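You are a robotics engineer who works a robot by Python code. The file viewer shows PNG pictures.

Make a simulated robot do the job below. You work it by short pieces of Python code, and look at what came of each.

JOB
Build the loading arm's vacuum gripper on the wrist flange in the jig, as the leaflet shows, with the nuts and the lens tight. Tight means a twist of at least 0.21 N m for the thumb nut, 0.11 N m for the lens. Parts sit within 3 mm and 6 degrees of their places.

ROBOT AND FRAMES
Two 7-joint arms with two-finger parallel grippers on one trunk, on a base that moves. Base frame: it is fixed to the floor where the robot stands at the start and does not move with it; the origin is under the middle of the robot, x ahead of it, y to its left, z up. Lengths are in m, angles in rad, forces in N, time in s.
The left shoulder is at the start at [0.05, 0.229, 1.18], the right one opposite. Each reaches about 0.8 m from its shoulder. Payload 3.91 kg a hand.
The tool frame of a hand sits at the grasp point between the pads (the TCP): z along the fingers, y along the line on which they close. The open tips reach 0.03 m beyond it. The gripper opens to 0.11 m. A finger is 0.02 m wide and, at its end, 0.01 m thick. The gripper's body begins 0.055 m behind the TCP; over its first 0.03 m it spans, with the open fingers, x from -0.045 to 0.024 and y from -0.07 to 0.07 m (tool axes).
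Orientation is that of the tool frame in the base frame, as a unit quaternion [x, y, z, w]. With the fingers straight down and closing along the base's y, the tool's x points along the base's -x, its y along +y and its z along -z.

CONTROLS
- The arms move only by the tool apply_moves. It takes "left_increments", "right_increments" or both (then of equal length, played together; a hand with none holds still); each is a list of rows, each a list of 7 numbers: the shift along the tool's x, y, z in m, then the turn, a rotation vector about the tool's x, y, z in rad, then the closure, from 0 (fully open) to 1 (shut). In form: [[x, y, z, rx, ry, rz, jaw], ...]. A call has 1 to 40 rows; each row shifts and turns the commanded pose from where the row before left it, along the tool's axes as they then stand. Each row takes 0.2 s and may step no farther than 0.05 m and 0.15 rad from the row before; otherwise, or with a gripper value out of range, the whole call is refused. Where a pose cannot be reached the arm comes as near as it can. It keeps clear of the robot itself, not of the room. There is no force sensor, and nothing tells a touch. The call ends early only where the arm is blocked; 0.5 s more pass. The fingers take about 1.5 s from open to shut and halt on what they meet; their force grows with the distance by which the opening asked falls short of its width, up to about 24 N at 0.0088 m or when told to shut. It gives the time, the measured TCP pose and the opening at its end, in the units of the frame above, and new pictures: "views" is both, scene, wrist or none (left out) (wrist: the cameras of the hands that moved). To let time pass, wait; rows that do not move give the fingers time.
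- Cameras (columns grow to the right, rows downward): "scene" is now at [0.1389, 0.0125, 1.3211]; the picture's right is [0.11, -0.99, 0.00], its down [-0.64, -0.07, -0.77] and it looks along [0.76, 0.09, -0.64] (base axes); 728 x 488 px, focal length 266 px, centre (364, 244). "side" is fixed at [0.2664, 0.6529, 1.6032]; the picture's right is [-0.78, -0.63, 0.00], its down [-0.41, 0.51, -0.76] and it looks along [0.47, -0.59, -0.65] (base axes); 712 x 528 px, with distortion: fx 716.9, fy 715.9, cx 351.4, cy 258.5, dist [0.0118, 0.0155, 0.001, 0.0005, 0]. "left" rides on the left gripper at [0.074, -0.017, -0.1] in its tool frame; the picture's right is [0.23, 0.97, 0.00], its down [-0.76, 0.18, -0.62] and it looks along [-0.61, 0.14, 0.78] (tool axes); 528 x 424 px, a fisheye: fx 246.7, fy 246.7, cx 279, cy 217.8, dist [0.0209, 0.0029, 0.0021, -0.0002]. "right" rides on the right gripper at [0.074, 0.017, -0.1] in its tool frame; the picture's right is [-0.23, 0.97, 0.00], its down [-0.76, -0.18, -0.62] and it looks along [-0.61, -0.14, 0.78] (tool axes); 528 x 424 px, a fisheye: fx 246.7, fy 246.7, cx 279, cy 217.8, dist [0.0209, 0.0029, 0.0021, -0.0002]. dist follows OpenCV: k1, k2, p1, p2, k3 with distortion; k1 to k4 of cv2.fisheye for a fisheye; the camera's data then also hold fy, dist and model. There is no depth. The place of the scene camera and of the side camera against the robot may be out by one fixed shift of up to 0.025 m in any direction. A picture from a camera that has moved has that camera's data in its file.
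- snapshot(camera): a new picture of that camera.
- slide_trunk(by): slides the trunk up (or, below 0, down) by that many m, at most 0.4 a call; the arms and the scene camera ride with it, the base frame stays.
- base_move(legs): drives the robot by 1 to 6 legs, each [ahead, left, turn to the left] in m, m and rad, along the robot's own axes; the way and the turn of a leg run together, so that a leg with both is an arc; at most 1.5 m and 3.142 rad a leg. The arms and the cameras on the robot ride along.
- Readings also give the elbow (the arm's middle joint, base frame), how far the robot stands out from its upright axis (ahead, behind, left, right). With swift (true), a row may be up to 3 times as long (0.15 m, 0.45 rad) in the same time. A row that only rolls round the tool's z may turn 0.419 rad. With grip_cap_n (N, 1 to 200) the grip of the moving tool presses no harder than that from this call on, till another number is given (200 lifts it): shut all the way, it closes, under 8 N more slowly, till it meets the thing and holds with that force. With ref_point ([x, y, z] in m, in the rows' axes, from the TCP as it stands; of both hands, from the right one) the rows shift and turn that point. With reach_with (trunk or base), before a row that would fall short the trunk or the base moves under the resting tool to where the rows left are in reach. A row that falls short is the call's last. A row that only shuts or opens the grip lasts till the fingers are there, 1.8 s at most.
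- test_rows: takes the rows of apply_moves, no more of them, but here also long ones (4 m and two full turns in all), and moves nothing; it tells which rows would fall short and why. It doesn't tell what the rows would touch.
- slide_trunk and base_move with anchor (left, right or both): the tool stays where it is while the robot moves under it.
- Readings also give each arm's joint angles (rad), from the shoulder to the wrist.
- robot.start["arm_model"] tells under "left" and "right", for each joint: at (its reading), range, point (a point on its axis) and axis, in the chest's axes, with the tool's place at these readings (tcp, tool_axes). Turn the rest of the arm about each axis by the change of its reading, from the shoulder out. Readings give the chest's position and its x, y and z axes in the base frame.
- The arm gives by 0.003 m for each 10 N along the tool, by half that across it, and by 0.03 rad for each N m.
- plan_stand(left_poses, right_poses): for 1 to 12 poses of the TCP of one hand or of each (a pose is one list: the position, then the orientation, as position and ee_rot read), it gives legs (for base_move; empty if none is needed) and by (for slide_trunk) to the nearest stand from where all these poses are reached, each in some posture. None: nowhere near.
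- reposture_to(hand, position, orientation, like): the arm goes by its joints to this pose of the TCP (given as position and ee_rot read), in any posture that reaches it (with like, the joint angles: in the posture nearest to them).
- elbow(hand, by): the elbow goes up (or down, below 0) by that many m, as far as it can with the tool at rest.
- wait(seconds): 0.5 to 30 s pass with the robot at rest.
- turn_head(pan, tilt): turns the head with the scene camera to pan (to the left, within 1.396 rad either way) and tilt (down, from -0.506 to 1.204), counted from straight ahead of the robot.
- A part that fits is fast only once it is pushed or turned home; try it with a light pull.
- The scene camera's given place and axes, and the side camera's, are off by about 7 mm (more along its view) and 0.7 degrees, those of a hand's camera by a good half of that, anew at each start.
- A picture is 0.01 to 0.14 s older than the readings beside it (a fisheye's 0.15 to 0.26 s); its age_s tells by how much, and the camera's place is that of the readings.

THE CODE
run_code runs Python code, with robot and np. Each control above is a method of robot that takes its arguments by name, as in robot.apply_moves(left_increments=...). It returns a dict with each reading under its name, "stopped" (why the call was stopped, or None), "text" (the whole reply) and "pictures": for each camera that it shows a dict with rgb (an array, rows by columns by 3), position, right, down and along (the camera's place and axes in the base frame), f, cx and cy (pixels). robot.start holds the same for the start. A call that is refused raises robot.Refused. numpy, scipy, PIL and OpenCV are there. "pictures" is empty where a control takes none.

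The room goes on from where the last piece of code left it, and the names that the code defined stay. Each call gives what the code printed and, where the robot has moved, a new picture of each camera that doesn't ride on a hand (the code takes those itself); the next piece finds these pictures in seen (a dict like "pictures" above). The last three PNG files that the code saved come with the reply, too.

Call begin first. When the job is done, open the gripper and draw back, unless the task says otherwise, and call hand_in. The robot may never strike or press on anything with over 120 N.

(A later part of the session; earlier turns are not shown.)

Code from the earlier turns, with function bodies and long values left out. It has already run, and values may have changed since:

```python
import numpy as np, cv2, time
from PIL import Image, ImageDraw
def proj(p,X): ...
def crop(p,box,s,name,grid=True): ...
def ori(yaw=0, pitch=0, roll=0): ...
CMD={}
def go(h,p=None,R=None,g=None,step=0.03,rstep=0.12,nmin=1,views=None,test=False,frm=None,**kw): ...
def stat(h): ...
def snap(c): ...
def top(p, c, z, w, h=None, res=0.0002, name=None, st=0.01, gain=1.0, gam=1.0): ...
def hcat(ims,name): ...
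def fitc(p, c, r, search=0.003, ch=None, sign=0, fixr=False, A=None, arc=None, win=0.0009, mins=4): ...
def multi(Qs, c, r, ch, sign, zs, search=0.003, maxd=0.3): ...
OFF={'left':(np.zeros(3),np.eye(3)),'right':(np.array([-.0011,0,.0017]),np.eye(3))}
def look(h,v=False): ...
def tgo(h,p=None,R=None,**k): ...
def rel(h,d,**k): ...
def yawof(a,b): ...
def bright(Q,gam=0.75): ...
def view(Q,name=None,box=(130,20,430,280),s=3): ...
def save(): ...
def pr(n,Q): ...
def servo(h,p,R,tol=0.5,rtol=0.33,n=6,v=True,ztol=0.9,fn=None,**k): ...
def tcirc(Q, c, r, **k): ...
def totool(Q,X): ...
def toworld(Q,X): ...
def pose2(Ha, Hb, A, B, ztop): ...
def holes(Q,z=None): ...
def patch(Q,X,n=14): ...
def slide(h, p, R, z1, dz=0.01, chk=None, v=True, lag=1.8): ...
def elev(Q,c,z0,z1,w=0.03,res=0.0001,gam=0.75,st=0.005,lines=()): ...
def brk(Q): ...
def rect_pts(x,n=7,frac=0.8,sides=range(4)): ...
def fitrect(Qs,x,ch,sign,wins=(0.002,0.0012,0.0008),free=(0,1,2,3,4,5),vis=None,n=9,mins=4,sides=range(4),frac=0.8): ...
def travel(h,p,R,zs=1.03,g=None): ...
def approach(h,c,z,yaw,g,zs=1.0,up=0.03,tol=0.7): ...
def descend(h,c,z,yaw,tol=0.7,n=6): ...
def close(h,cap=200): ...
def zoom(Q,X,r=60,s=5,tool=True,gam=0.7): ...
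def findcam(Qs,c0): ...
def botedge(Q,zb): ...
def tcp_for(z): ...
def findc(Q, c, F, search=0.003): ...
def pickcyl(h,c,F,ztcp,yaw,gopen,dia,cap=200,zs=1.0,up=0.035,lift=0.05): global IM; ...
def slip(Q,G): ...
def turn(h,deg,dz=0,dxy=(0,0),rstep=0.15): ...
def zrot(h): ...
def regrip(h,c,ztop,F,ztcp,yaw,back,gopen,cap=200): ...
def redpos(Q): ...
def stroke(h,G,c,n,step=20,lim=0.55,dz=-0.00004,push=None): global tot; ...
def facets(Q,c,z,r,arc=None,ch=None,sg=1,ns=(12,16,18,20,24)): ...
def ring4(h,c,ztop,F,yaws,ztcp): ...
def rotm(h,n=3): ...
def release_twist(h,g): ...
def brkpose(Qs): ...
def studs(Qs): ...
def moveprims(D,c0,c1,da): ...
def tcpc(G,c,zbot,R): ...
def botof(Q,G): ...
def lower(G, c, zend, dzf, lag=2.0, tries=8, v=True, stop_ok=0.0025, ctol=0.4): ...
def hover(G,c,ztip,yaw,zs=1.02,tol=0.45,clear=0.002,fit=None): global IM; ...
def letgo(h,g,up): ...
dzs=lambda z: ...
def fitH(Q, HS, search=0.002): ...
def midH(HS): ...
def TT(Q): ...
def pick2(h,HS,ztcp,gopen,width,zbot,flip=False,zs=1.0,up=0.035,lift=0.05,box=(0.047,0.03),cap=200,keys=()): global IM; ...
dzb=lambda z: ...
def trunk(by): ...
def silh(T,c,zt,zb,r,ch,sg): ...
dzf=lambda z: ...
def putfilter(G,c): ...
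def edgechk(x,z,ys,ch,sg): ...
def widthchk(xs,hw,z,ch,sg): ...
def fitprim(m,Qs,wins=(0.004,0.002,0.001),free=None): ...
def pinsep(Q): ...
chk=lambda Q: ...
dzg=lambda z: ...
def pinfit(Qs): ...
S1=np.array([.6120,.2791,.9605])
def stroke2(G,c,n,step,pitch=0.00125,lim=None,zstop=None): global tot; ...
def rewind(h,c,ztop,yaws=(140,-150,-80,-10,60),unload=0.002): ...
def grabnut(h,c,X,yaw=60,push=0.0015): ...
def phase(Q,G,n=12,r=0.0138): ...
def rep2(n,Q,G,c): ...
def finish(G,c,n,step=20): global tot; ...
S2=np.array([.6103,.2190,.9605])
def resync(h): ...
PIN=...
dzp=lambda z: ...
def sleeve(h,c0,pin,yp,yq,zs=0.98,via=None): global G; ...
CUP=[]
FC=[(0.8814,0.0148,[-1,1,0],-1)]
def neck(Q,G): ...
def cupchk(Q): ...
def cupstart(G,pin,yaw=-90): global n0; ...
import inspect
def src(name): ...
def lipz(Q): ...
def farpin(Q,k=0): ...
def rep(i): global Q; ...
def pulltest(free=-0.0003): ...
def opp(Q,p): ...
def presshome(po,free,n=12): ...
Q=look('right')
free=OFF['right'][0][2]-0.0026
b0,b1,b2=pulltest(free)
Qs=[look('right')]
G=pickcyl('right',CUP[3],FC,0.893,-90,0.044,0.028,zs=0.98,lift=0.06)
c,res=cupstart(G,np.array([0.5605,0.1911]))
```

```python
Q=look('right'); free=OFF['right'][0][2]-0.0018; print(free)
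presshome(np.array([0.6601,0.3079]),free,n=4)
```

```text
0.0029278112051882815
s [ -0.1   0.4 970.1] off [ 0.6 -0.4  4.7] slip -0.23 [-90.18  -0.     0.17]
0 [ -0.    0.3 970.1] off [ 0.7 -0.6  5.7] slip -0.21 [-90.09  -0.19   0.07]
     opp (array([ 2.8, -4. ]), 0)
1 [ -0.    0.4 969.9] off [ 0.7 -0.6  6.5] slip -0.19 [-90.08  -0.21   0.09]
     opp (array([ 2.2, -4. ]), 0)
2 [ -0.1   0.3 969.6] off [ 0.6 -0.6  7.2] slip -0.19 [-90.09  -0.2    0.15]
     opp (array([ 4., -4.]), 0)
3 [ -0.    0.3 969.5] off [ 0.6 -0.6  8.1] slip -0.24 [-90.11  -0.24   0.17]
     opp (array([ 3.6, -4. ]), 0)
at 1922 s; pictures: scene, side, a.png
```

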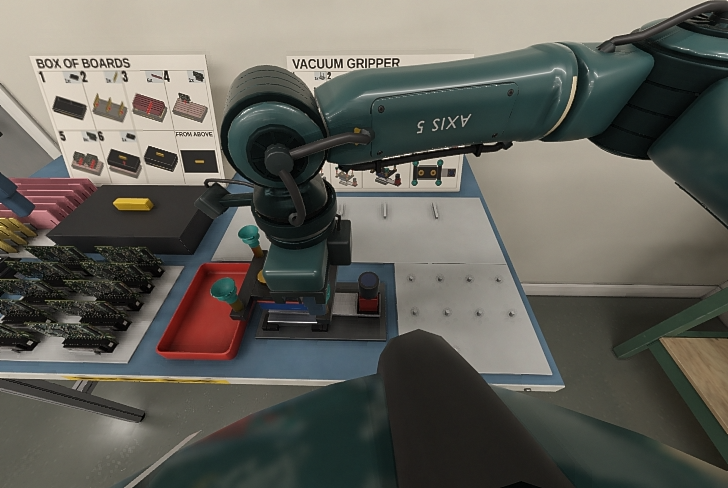

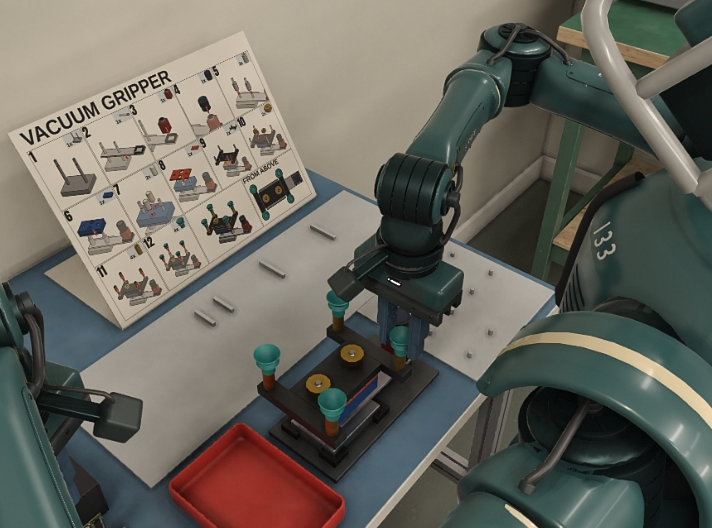

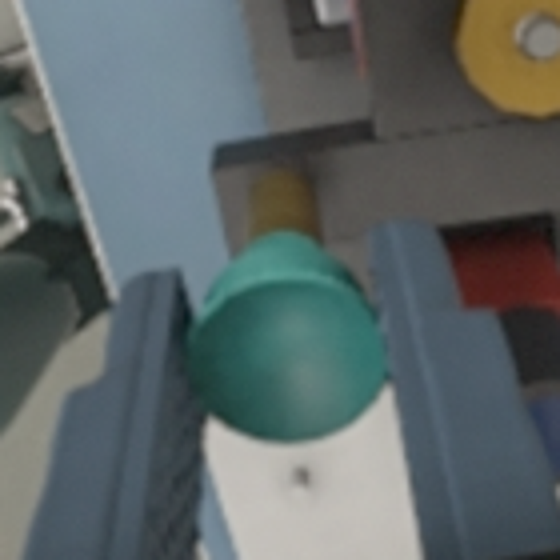

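```python
b0,b1,b2=pulltest(free-0.0004)
assert b1[2]<0.9712
IM=[]; letgo('right',0.044,0.06); resync('right'); Qs=[look('right')]
for p in ([0.58,0.24,1.075],[0.62,0.26,1.075],[0.65,0.22,1.075],[0.62,0.19,1.075],[0.66,0.14,1.075],[0.61,0.13,1.075],[0.57,0.13,1.075],[0.60,0.07,1.06],[0.63,0.05,1.04]):
    tgo('right',p,ori(-90),test=True); Qs.append(look('right'))
for k in range(4): print('cup',k,multi(Qs,PIN[k],0.0148,[-1,1,0],-1,[0.998]),np.round(np.array(PIN[k][:2])*1000,1))
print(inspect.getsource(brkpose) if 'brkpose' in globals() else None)
Image.fromarray(Qs[4]['rgb']).resize((1056,848)).save('r.png')
```

```text
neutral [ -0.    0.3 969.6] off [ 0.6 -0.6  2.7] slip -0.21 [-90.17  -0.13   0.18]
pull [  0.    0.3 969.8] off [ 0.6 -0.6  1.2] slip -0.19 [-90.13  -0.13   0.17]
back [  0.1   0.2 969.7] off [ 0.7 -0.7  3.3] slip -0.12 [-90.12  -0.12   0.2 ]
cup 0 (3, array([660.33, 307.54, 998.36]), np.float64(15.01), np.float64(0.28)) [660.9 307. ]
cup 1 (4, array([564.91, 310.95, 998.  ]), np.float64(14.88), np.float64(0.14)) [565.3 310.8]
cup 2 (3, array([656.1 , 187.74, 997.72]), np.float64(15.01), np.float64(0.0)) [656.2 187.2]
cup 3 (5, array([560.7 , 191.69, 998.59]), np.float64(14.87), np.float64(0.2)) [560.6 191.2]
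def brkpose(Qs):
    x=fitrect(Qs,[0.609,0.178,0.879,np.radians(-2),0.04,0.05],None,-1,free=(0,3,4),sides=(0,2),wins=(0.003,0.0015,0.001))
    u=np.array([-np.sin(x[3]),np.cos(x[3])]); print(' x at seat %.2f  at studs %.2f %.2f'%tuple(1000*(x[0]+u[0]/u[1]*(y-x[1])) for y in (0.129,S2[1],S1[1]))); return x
at 1941 s; pictures: scene, side, b.png, r.png
```

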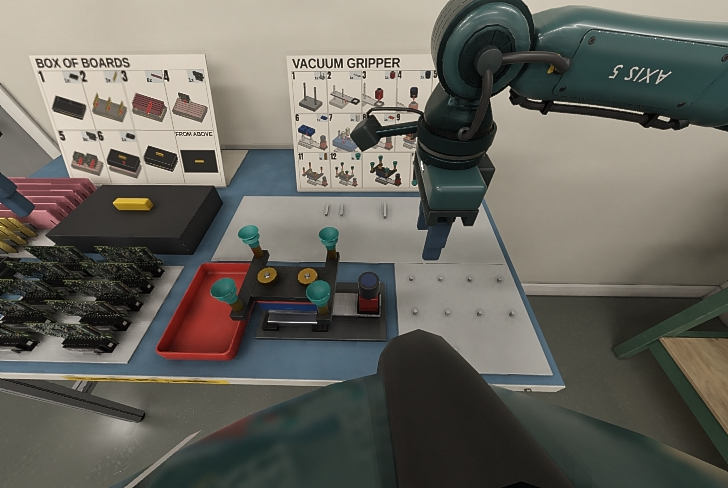

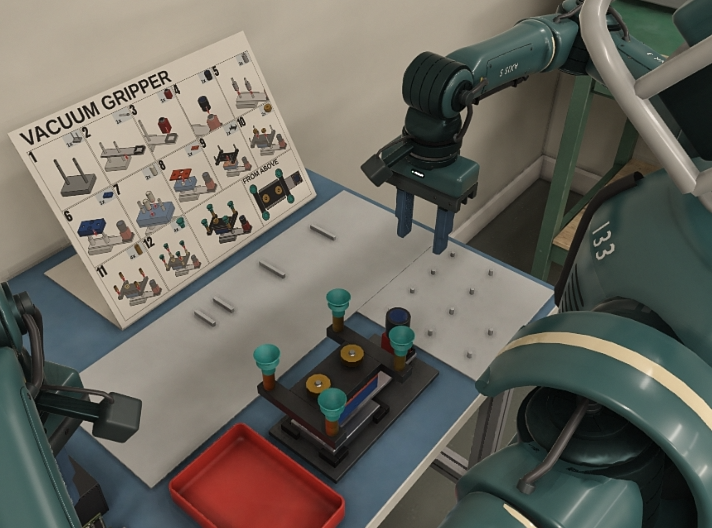

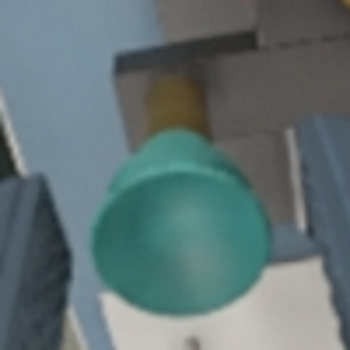

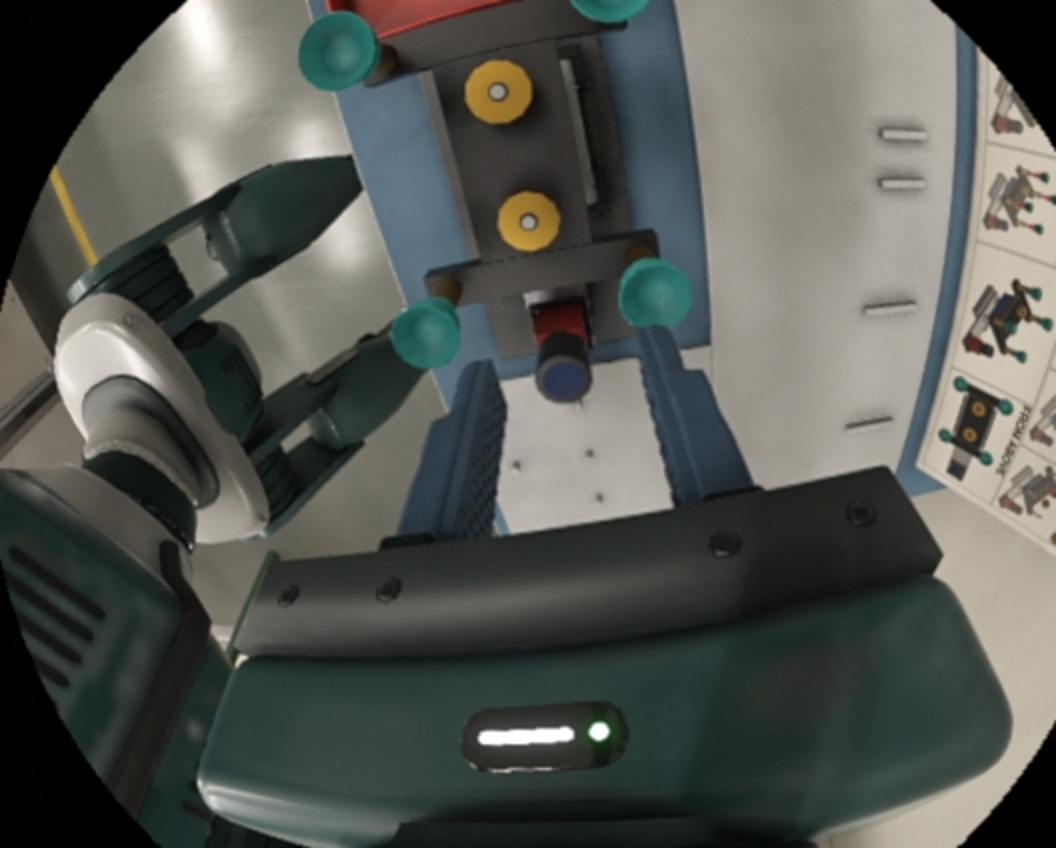

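```python
out={}
for r in (0.011,0.012,0.013,0.014,0.015,0.016):
    print('lens',r,multi(Qs,[0.607,0.129],r,[-1,0,1],-1,[0.952]),multi(Qs,[0.607,0.129],r,None,1,[0.952]))
for S in (S1,S2):
    print('nut',multi(Qs,S,0.0148,[1,0.5,-1.5],-1,[0.9577]), 'stud',multi(Qs,S,0.003,[-1,-0.5,1.5],-1,[0.9577,0.962]))
s=snap('side'); sc=snap('scene')
u=proj(s,[0.61,0.22,0.93])[0].astype(int)
crop(bright(s,0.8),(u[0]-130,u[1]-110,u[0]+130,u[1]+110),4,'a.png',False)
crop(bright(sc,0.8),(195,210,405,350),5,'b.png',False)
hcat([top(Qs[6],[0.607,0.129],0.952,0.08,res=0.00015,gam=0.7),top(Qs[8],[0.607,0.129],0.952,0.08,res=0.00015,gam=0.7)],'c.png')
```

```text
lens 0.011 (4, array([606.83, 128.94, 951.62]), np.float64(11.35), np.float64(0.1)) None
lens 0.012 (5, array([606.8 , 128.95, 951.69]), np.float64(11.33), np.float64(0.14)) None
lens 0.013 None None
lens 0.014 None None
lens 0.015 None None
lens 0.016 None None
nut (5, array([611.77, 278.93, 957.48]), np.float64(13.84), np.float64(0.1)) stud None
nut (6, array([610.21, 219.14, 957.65]), np.float64(13.89), np.float64(0.14)) stud (2, array([610.05, 218.96, 957.72]), np.float64(3.87), np.float64(0.14))
at 1941 s; pictures: a.png, b.png, c.png
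```

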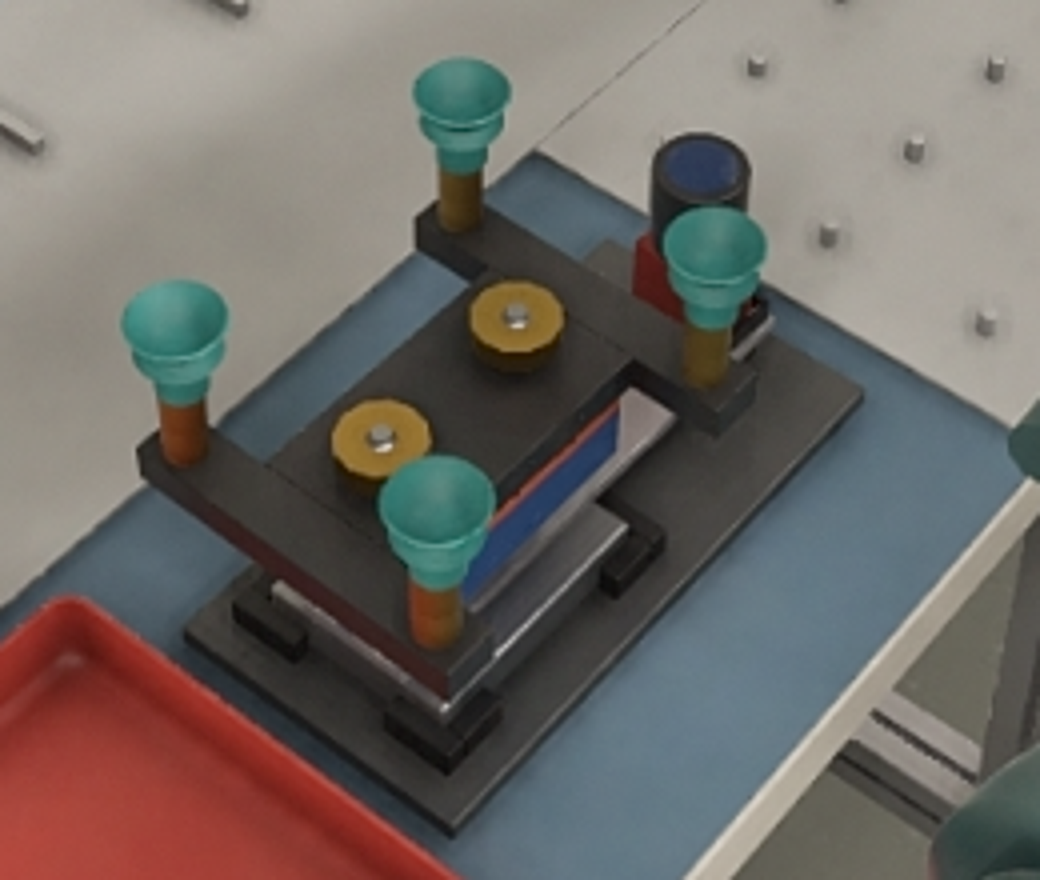

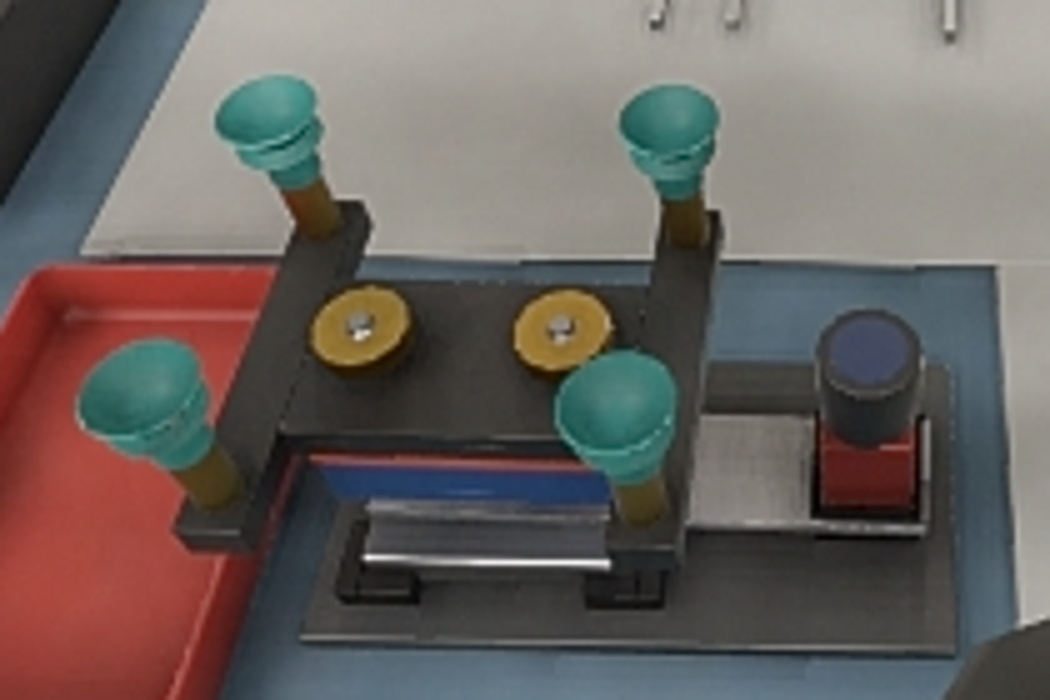

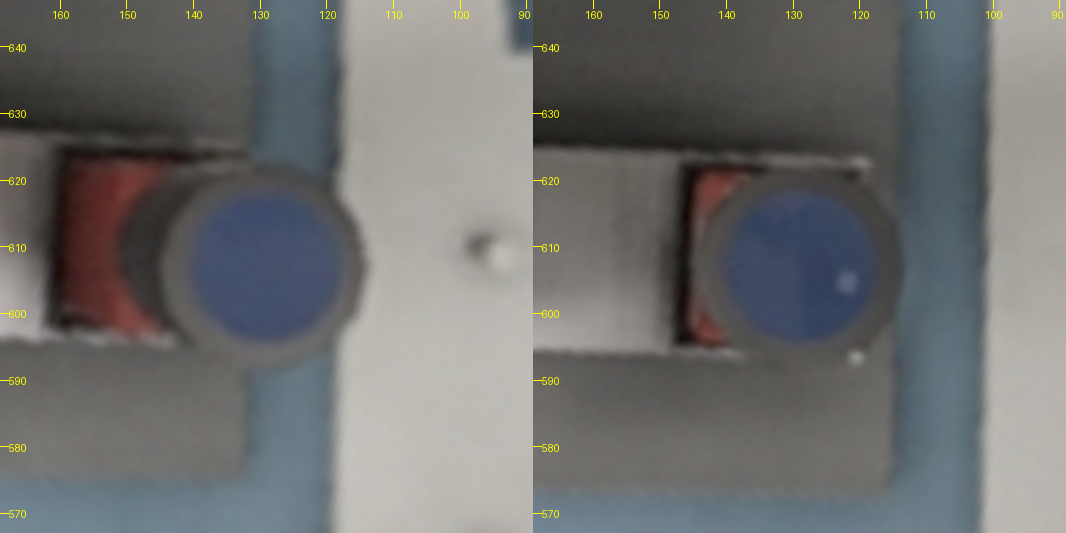

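```python
tgo('right',[0.62,0.02,1.12],ori(-90),test=True)
tgo('right',[0.58,-0.14,1.14],ori(-70),g=0.11,test=True)
go('left',CMD['left'][0]+np.array([-0.03,0.0,0.05]),g=0.11,test=True)
r=robot.wait(seconds=3)
stat('left'); stat('right')
s=snap('side'); sc=snap('scene')
crop(bright(s,0.9),(0,25,330,335),3.4,'a.png',False)
u=proj(s,[0.61,0.22,0.93])[0].astype(int)
crop(bright(s,0.8),(u[0]-130,u[1]-110,u[0]+130,u[1]+110),4,'b.png',False)
```

```text
left [0.6013 0.5811 1.1379] [19.81  0.32 -0.17] err [ 1.3  1.1 -2.1] [-0.05 -0.36 -0.19] gap 0.1099 q [1.709, 1.518, -1.246, 1.847, -1.429, 2.007, -2.44]
right [ 0.5825 -0.1405  1.1419] [-70.46  -0.19  -0.13] err [ 2.4  2.6 -0.2] [-0.08  0.2  -0.27] gap 0.1098 q [1.801, 1.161, -1.276, 2.204, -1.175, 1.913, -0.782]
at 1948 s; pictures: scene, side, a.png, b.png
```

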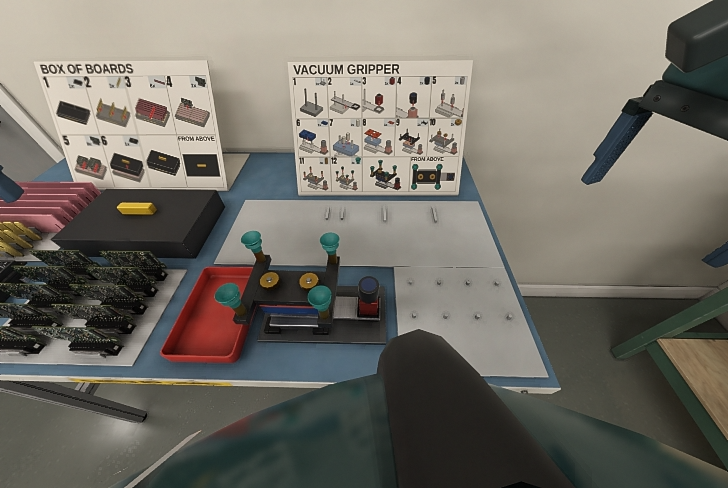

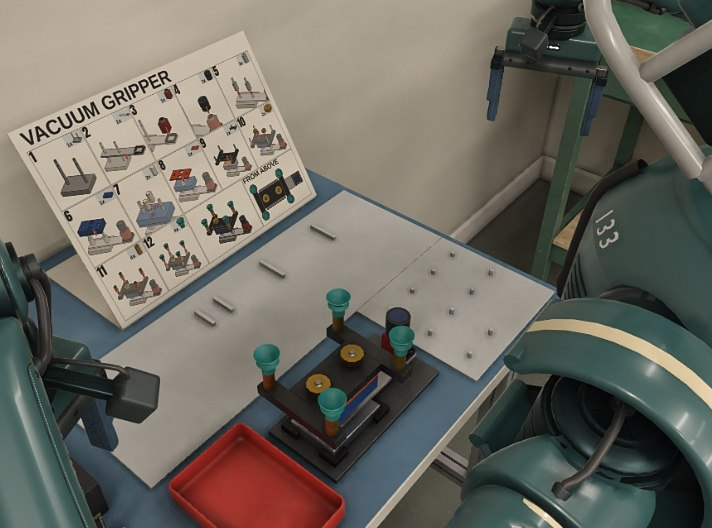

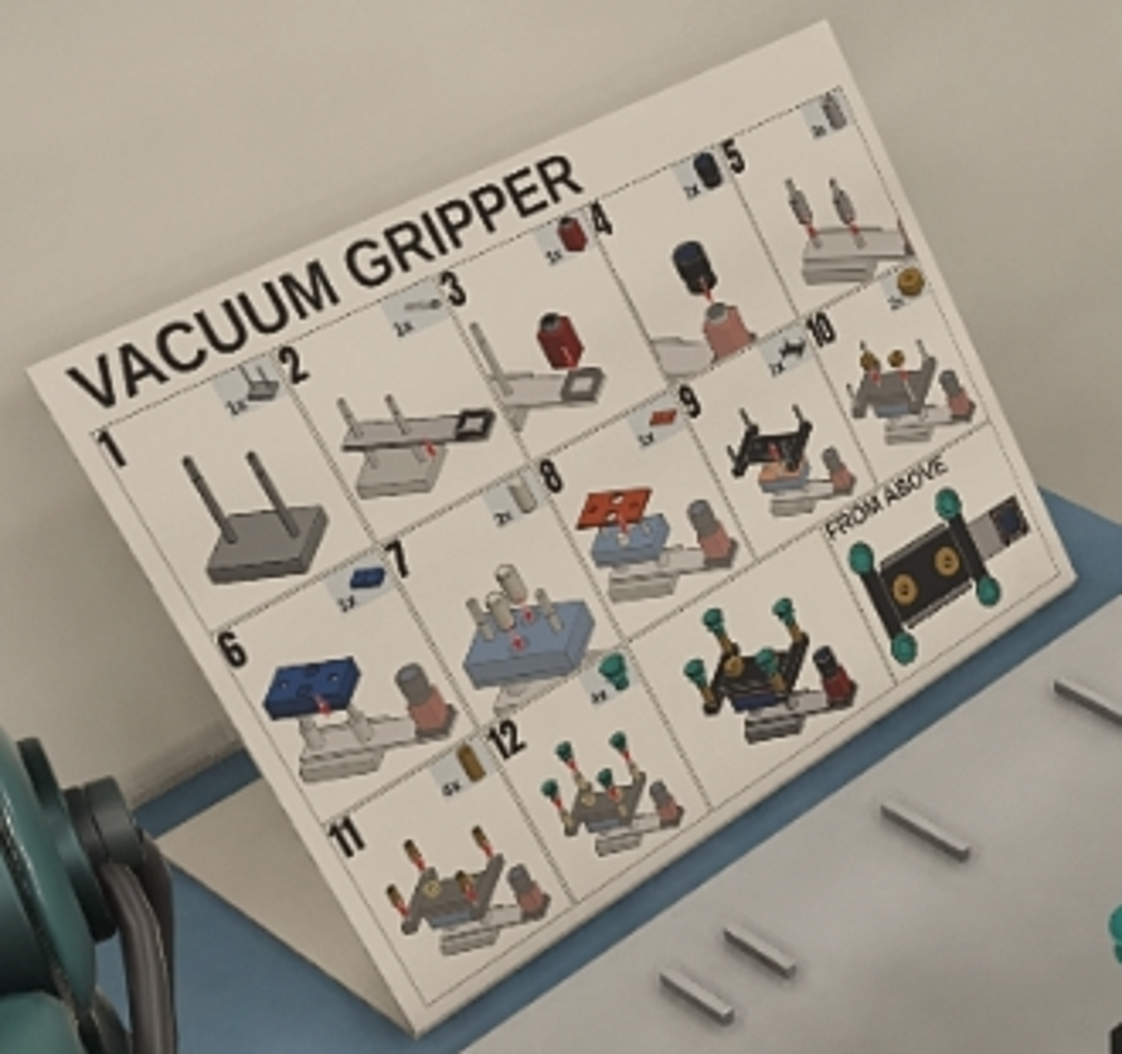

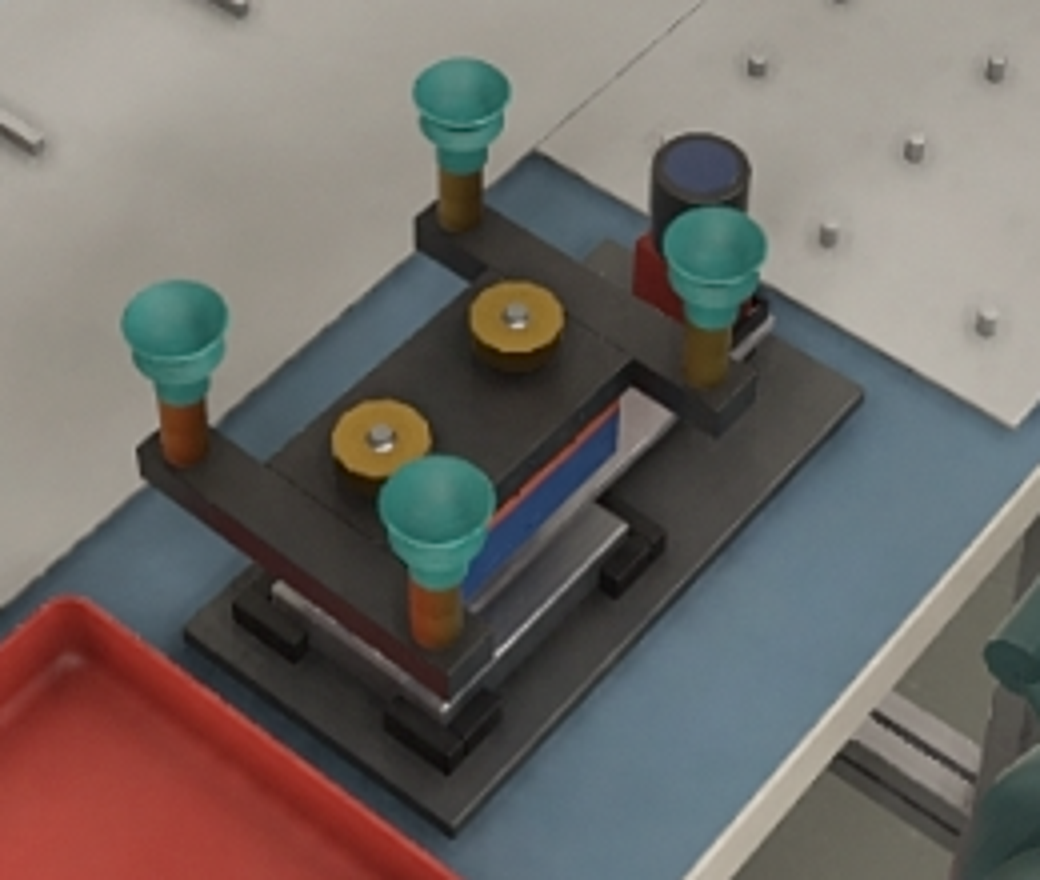

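Request:
hand_in()

```text
Handed in.
```

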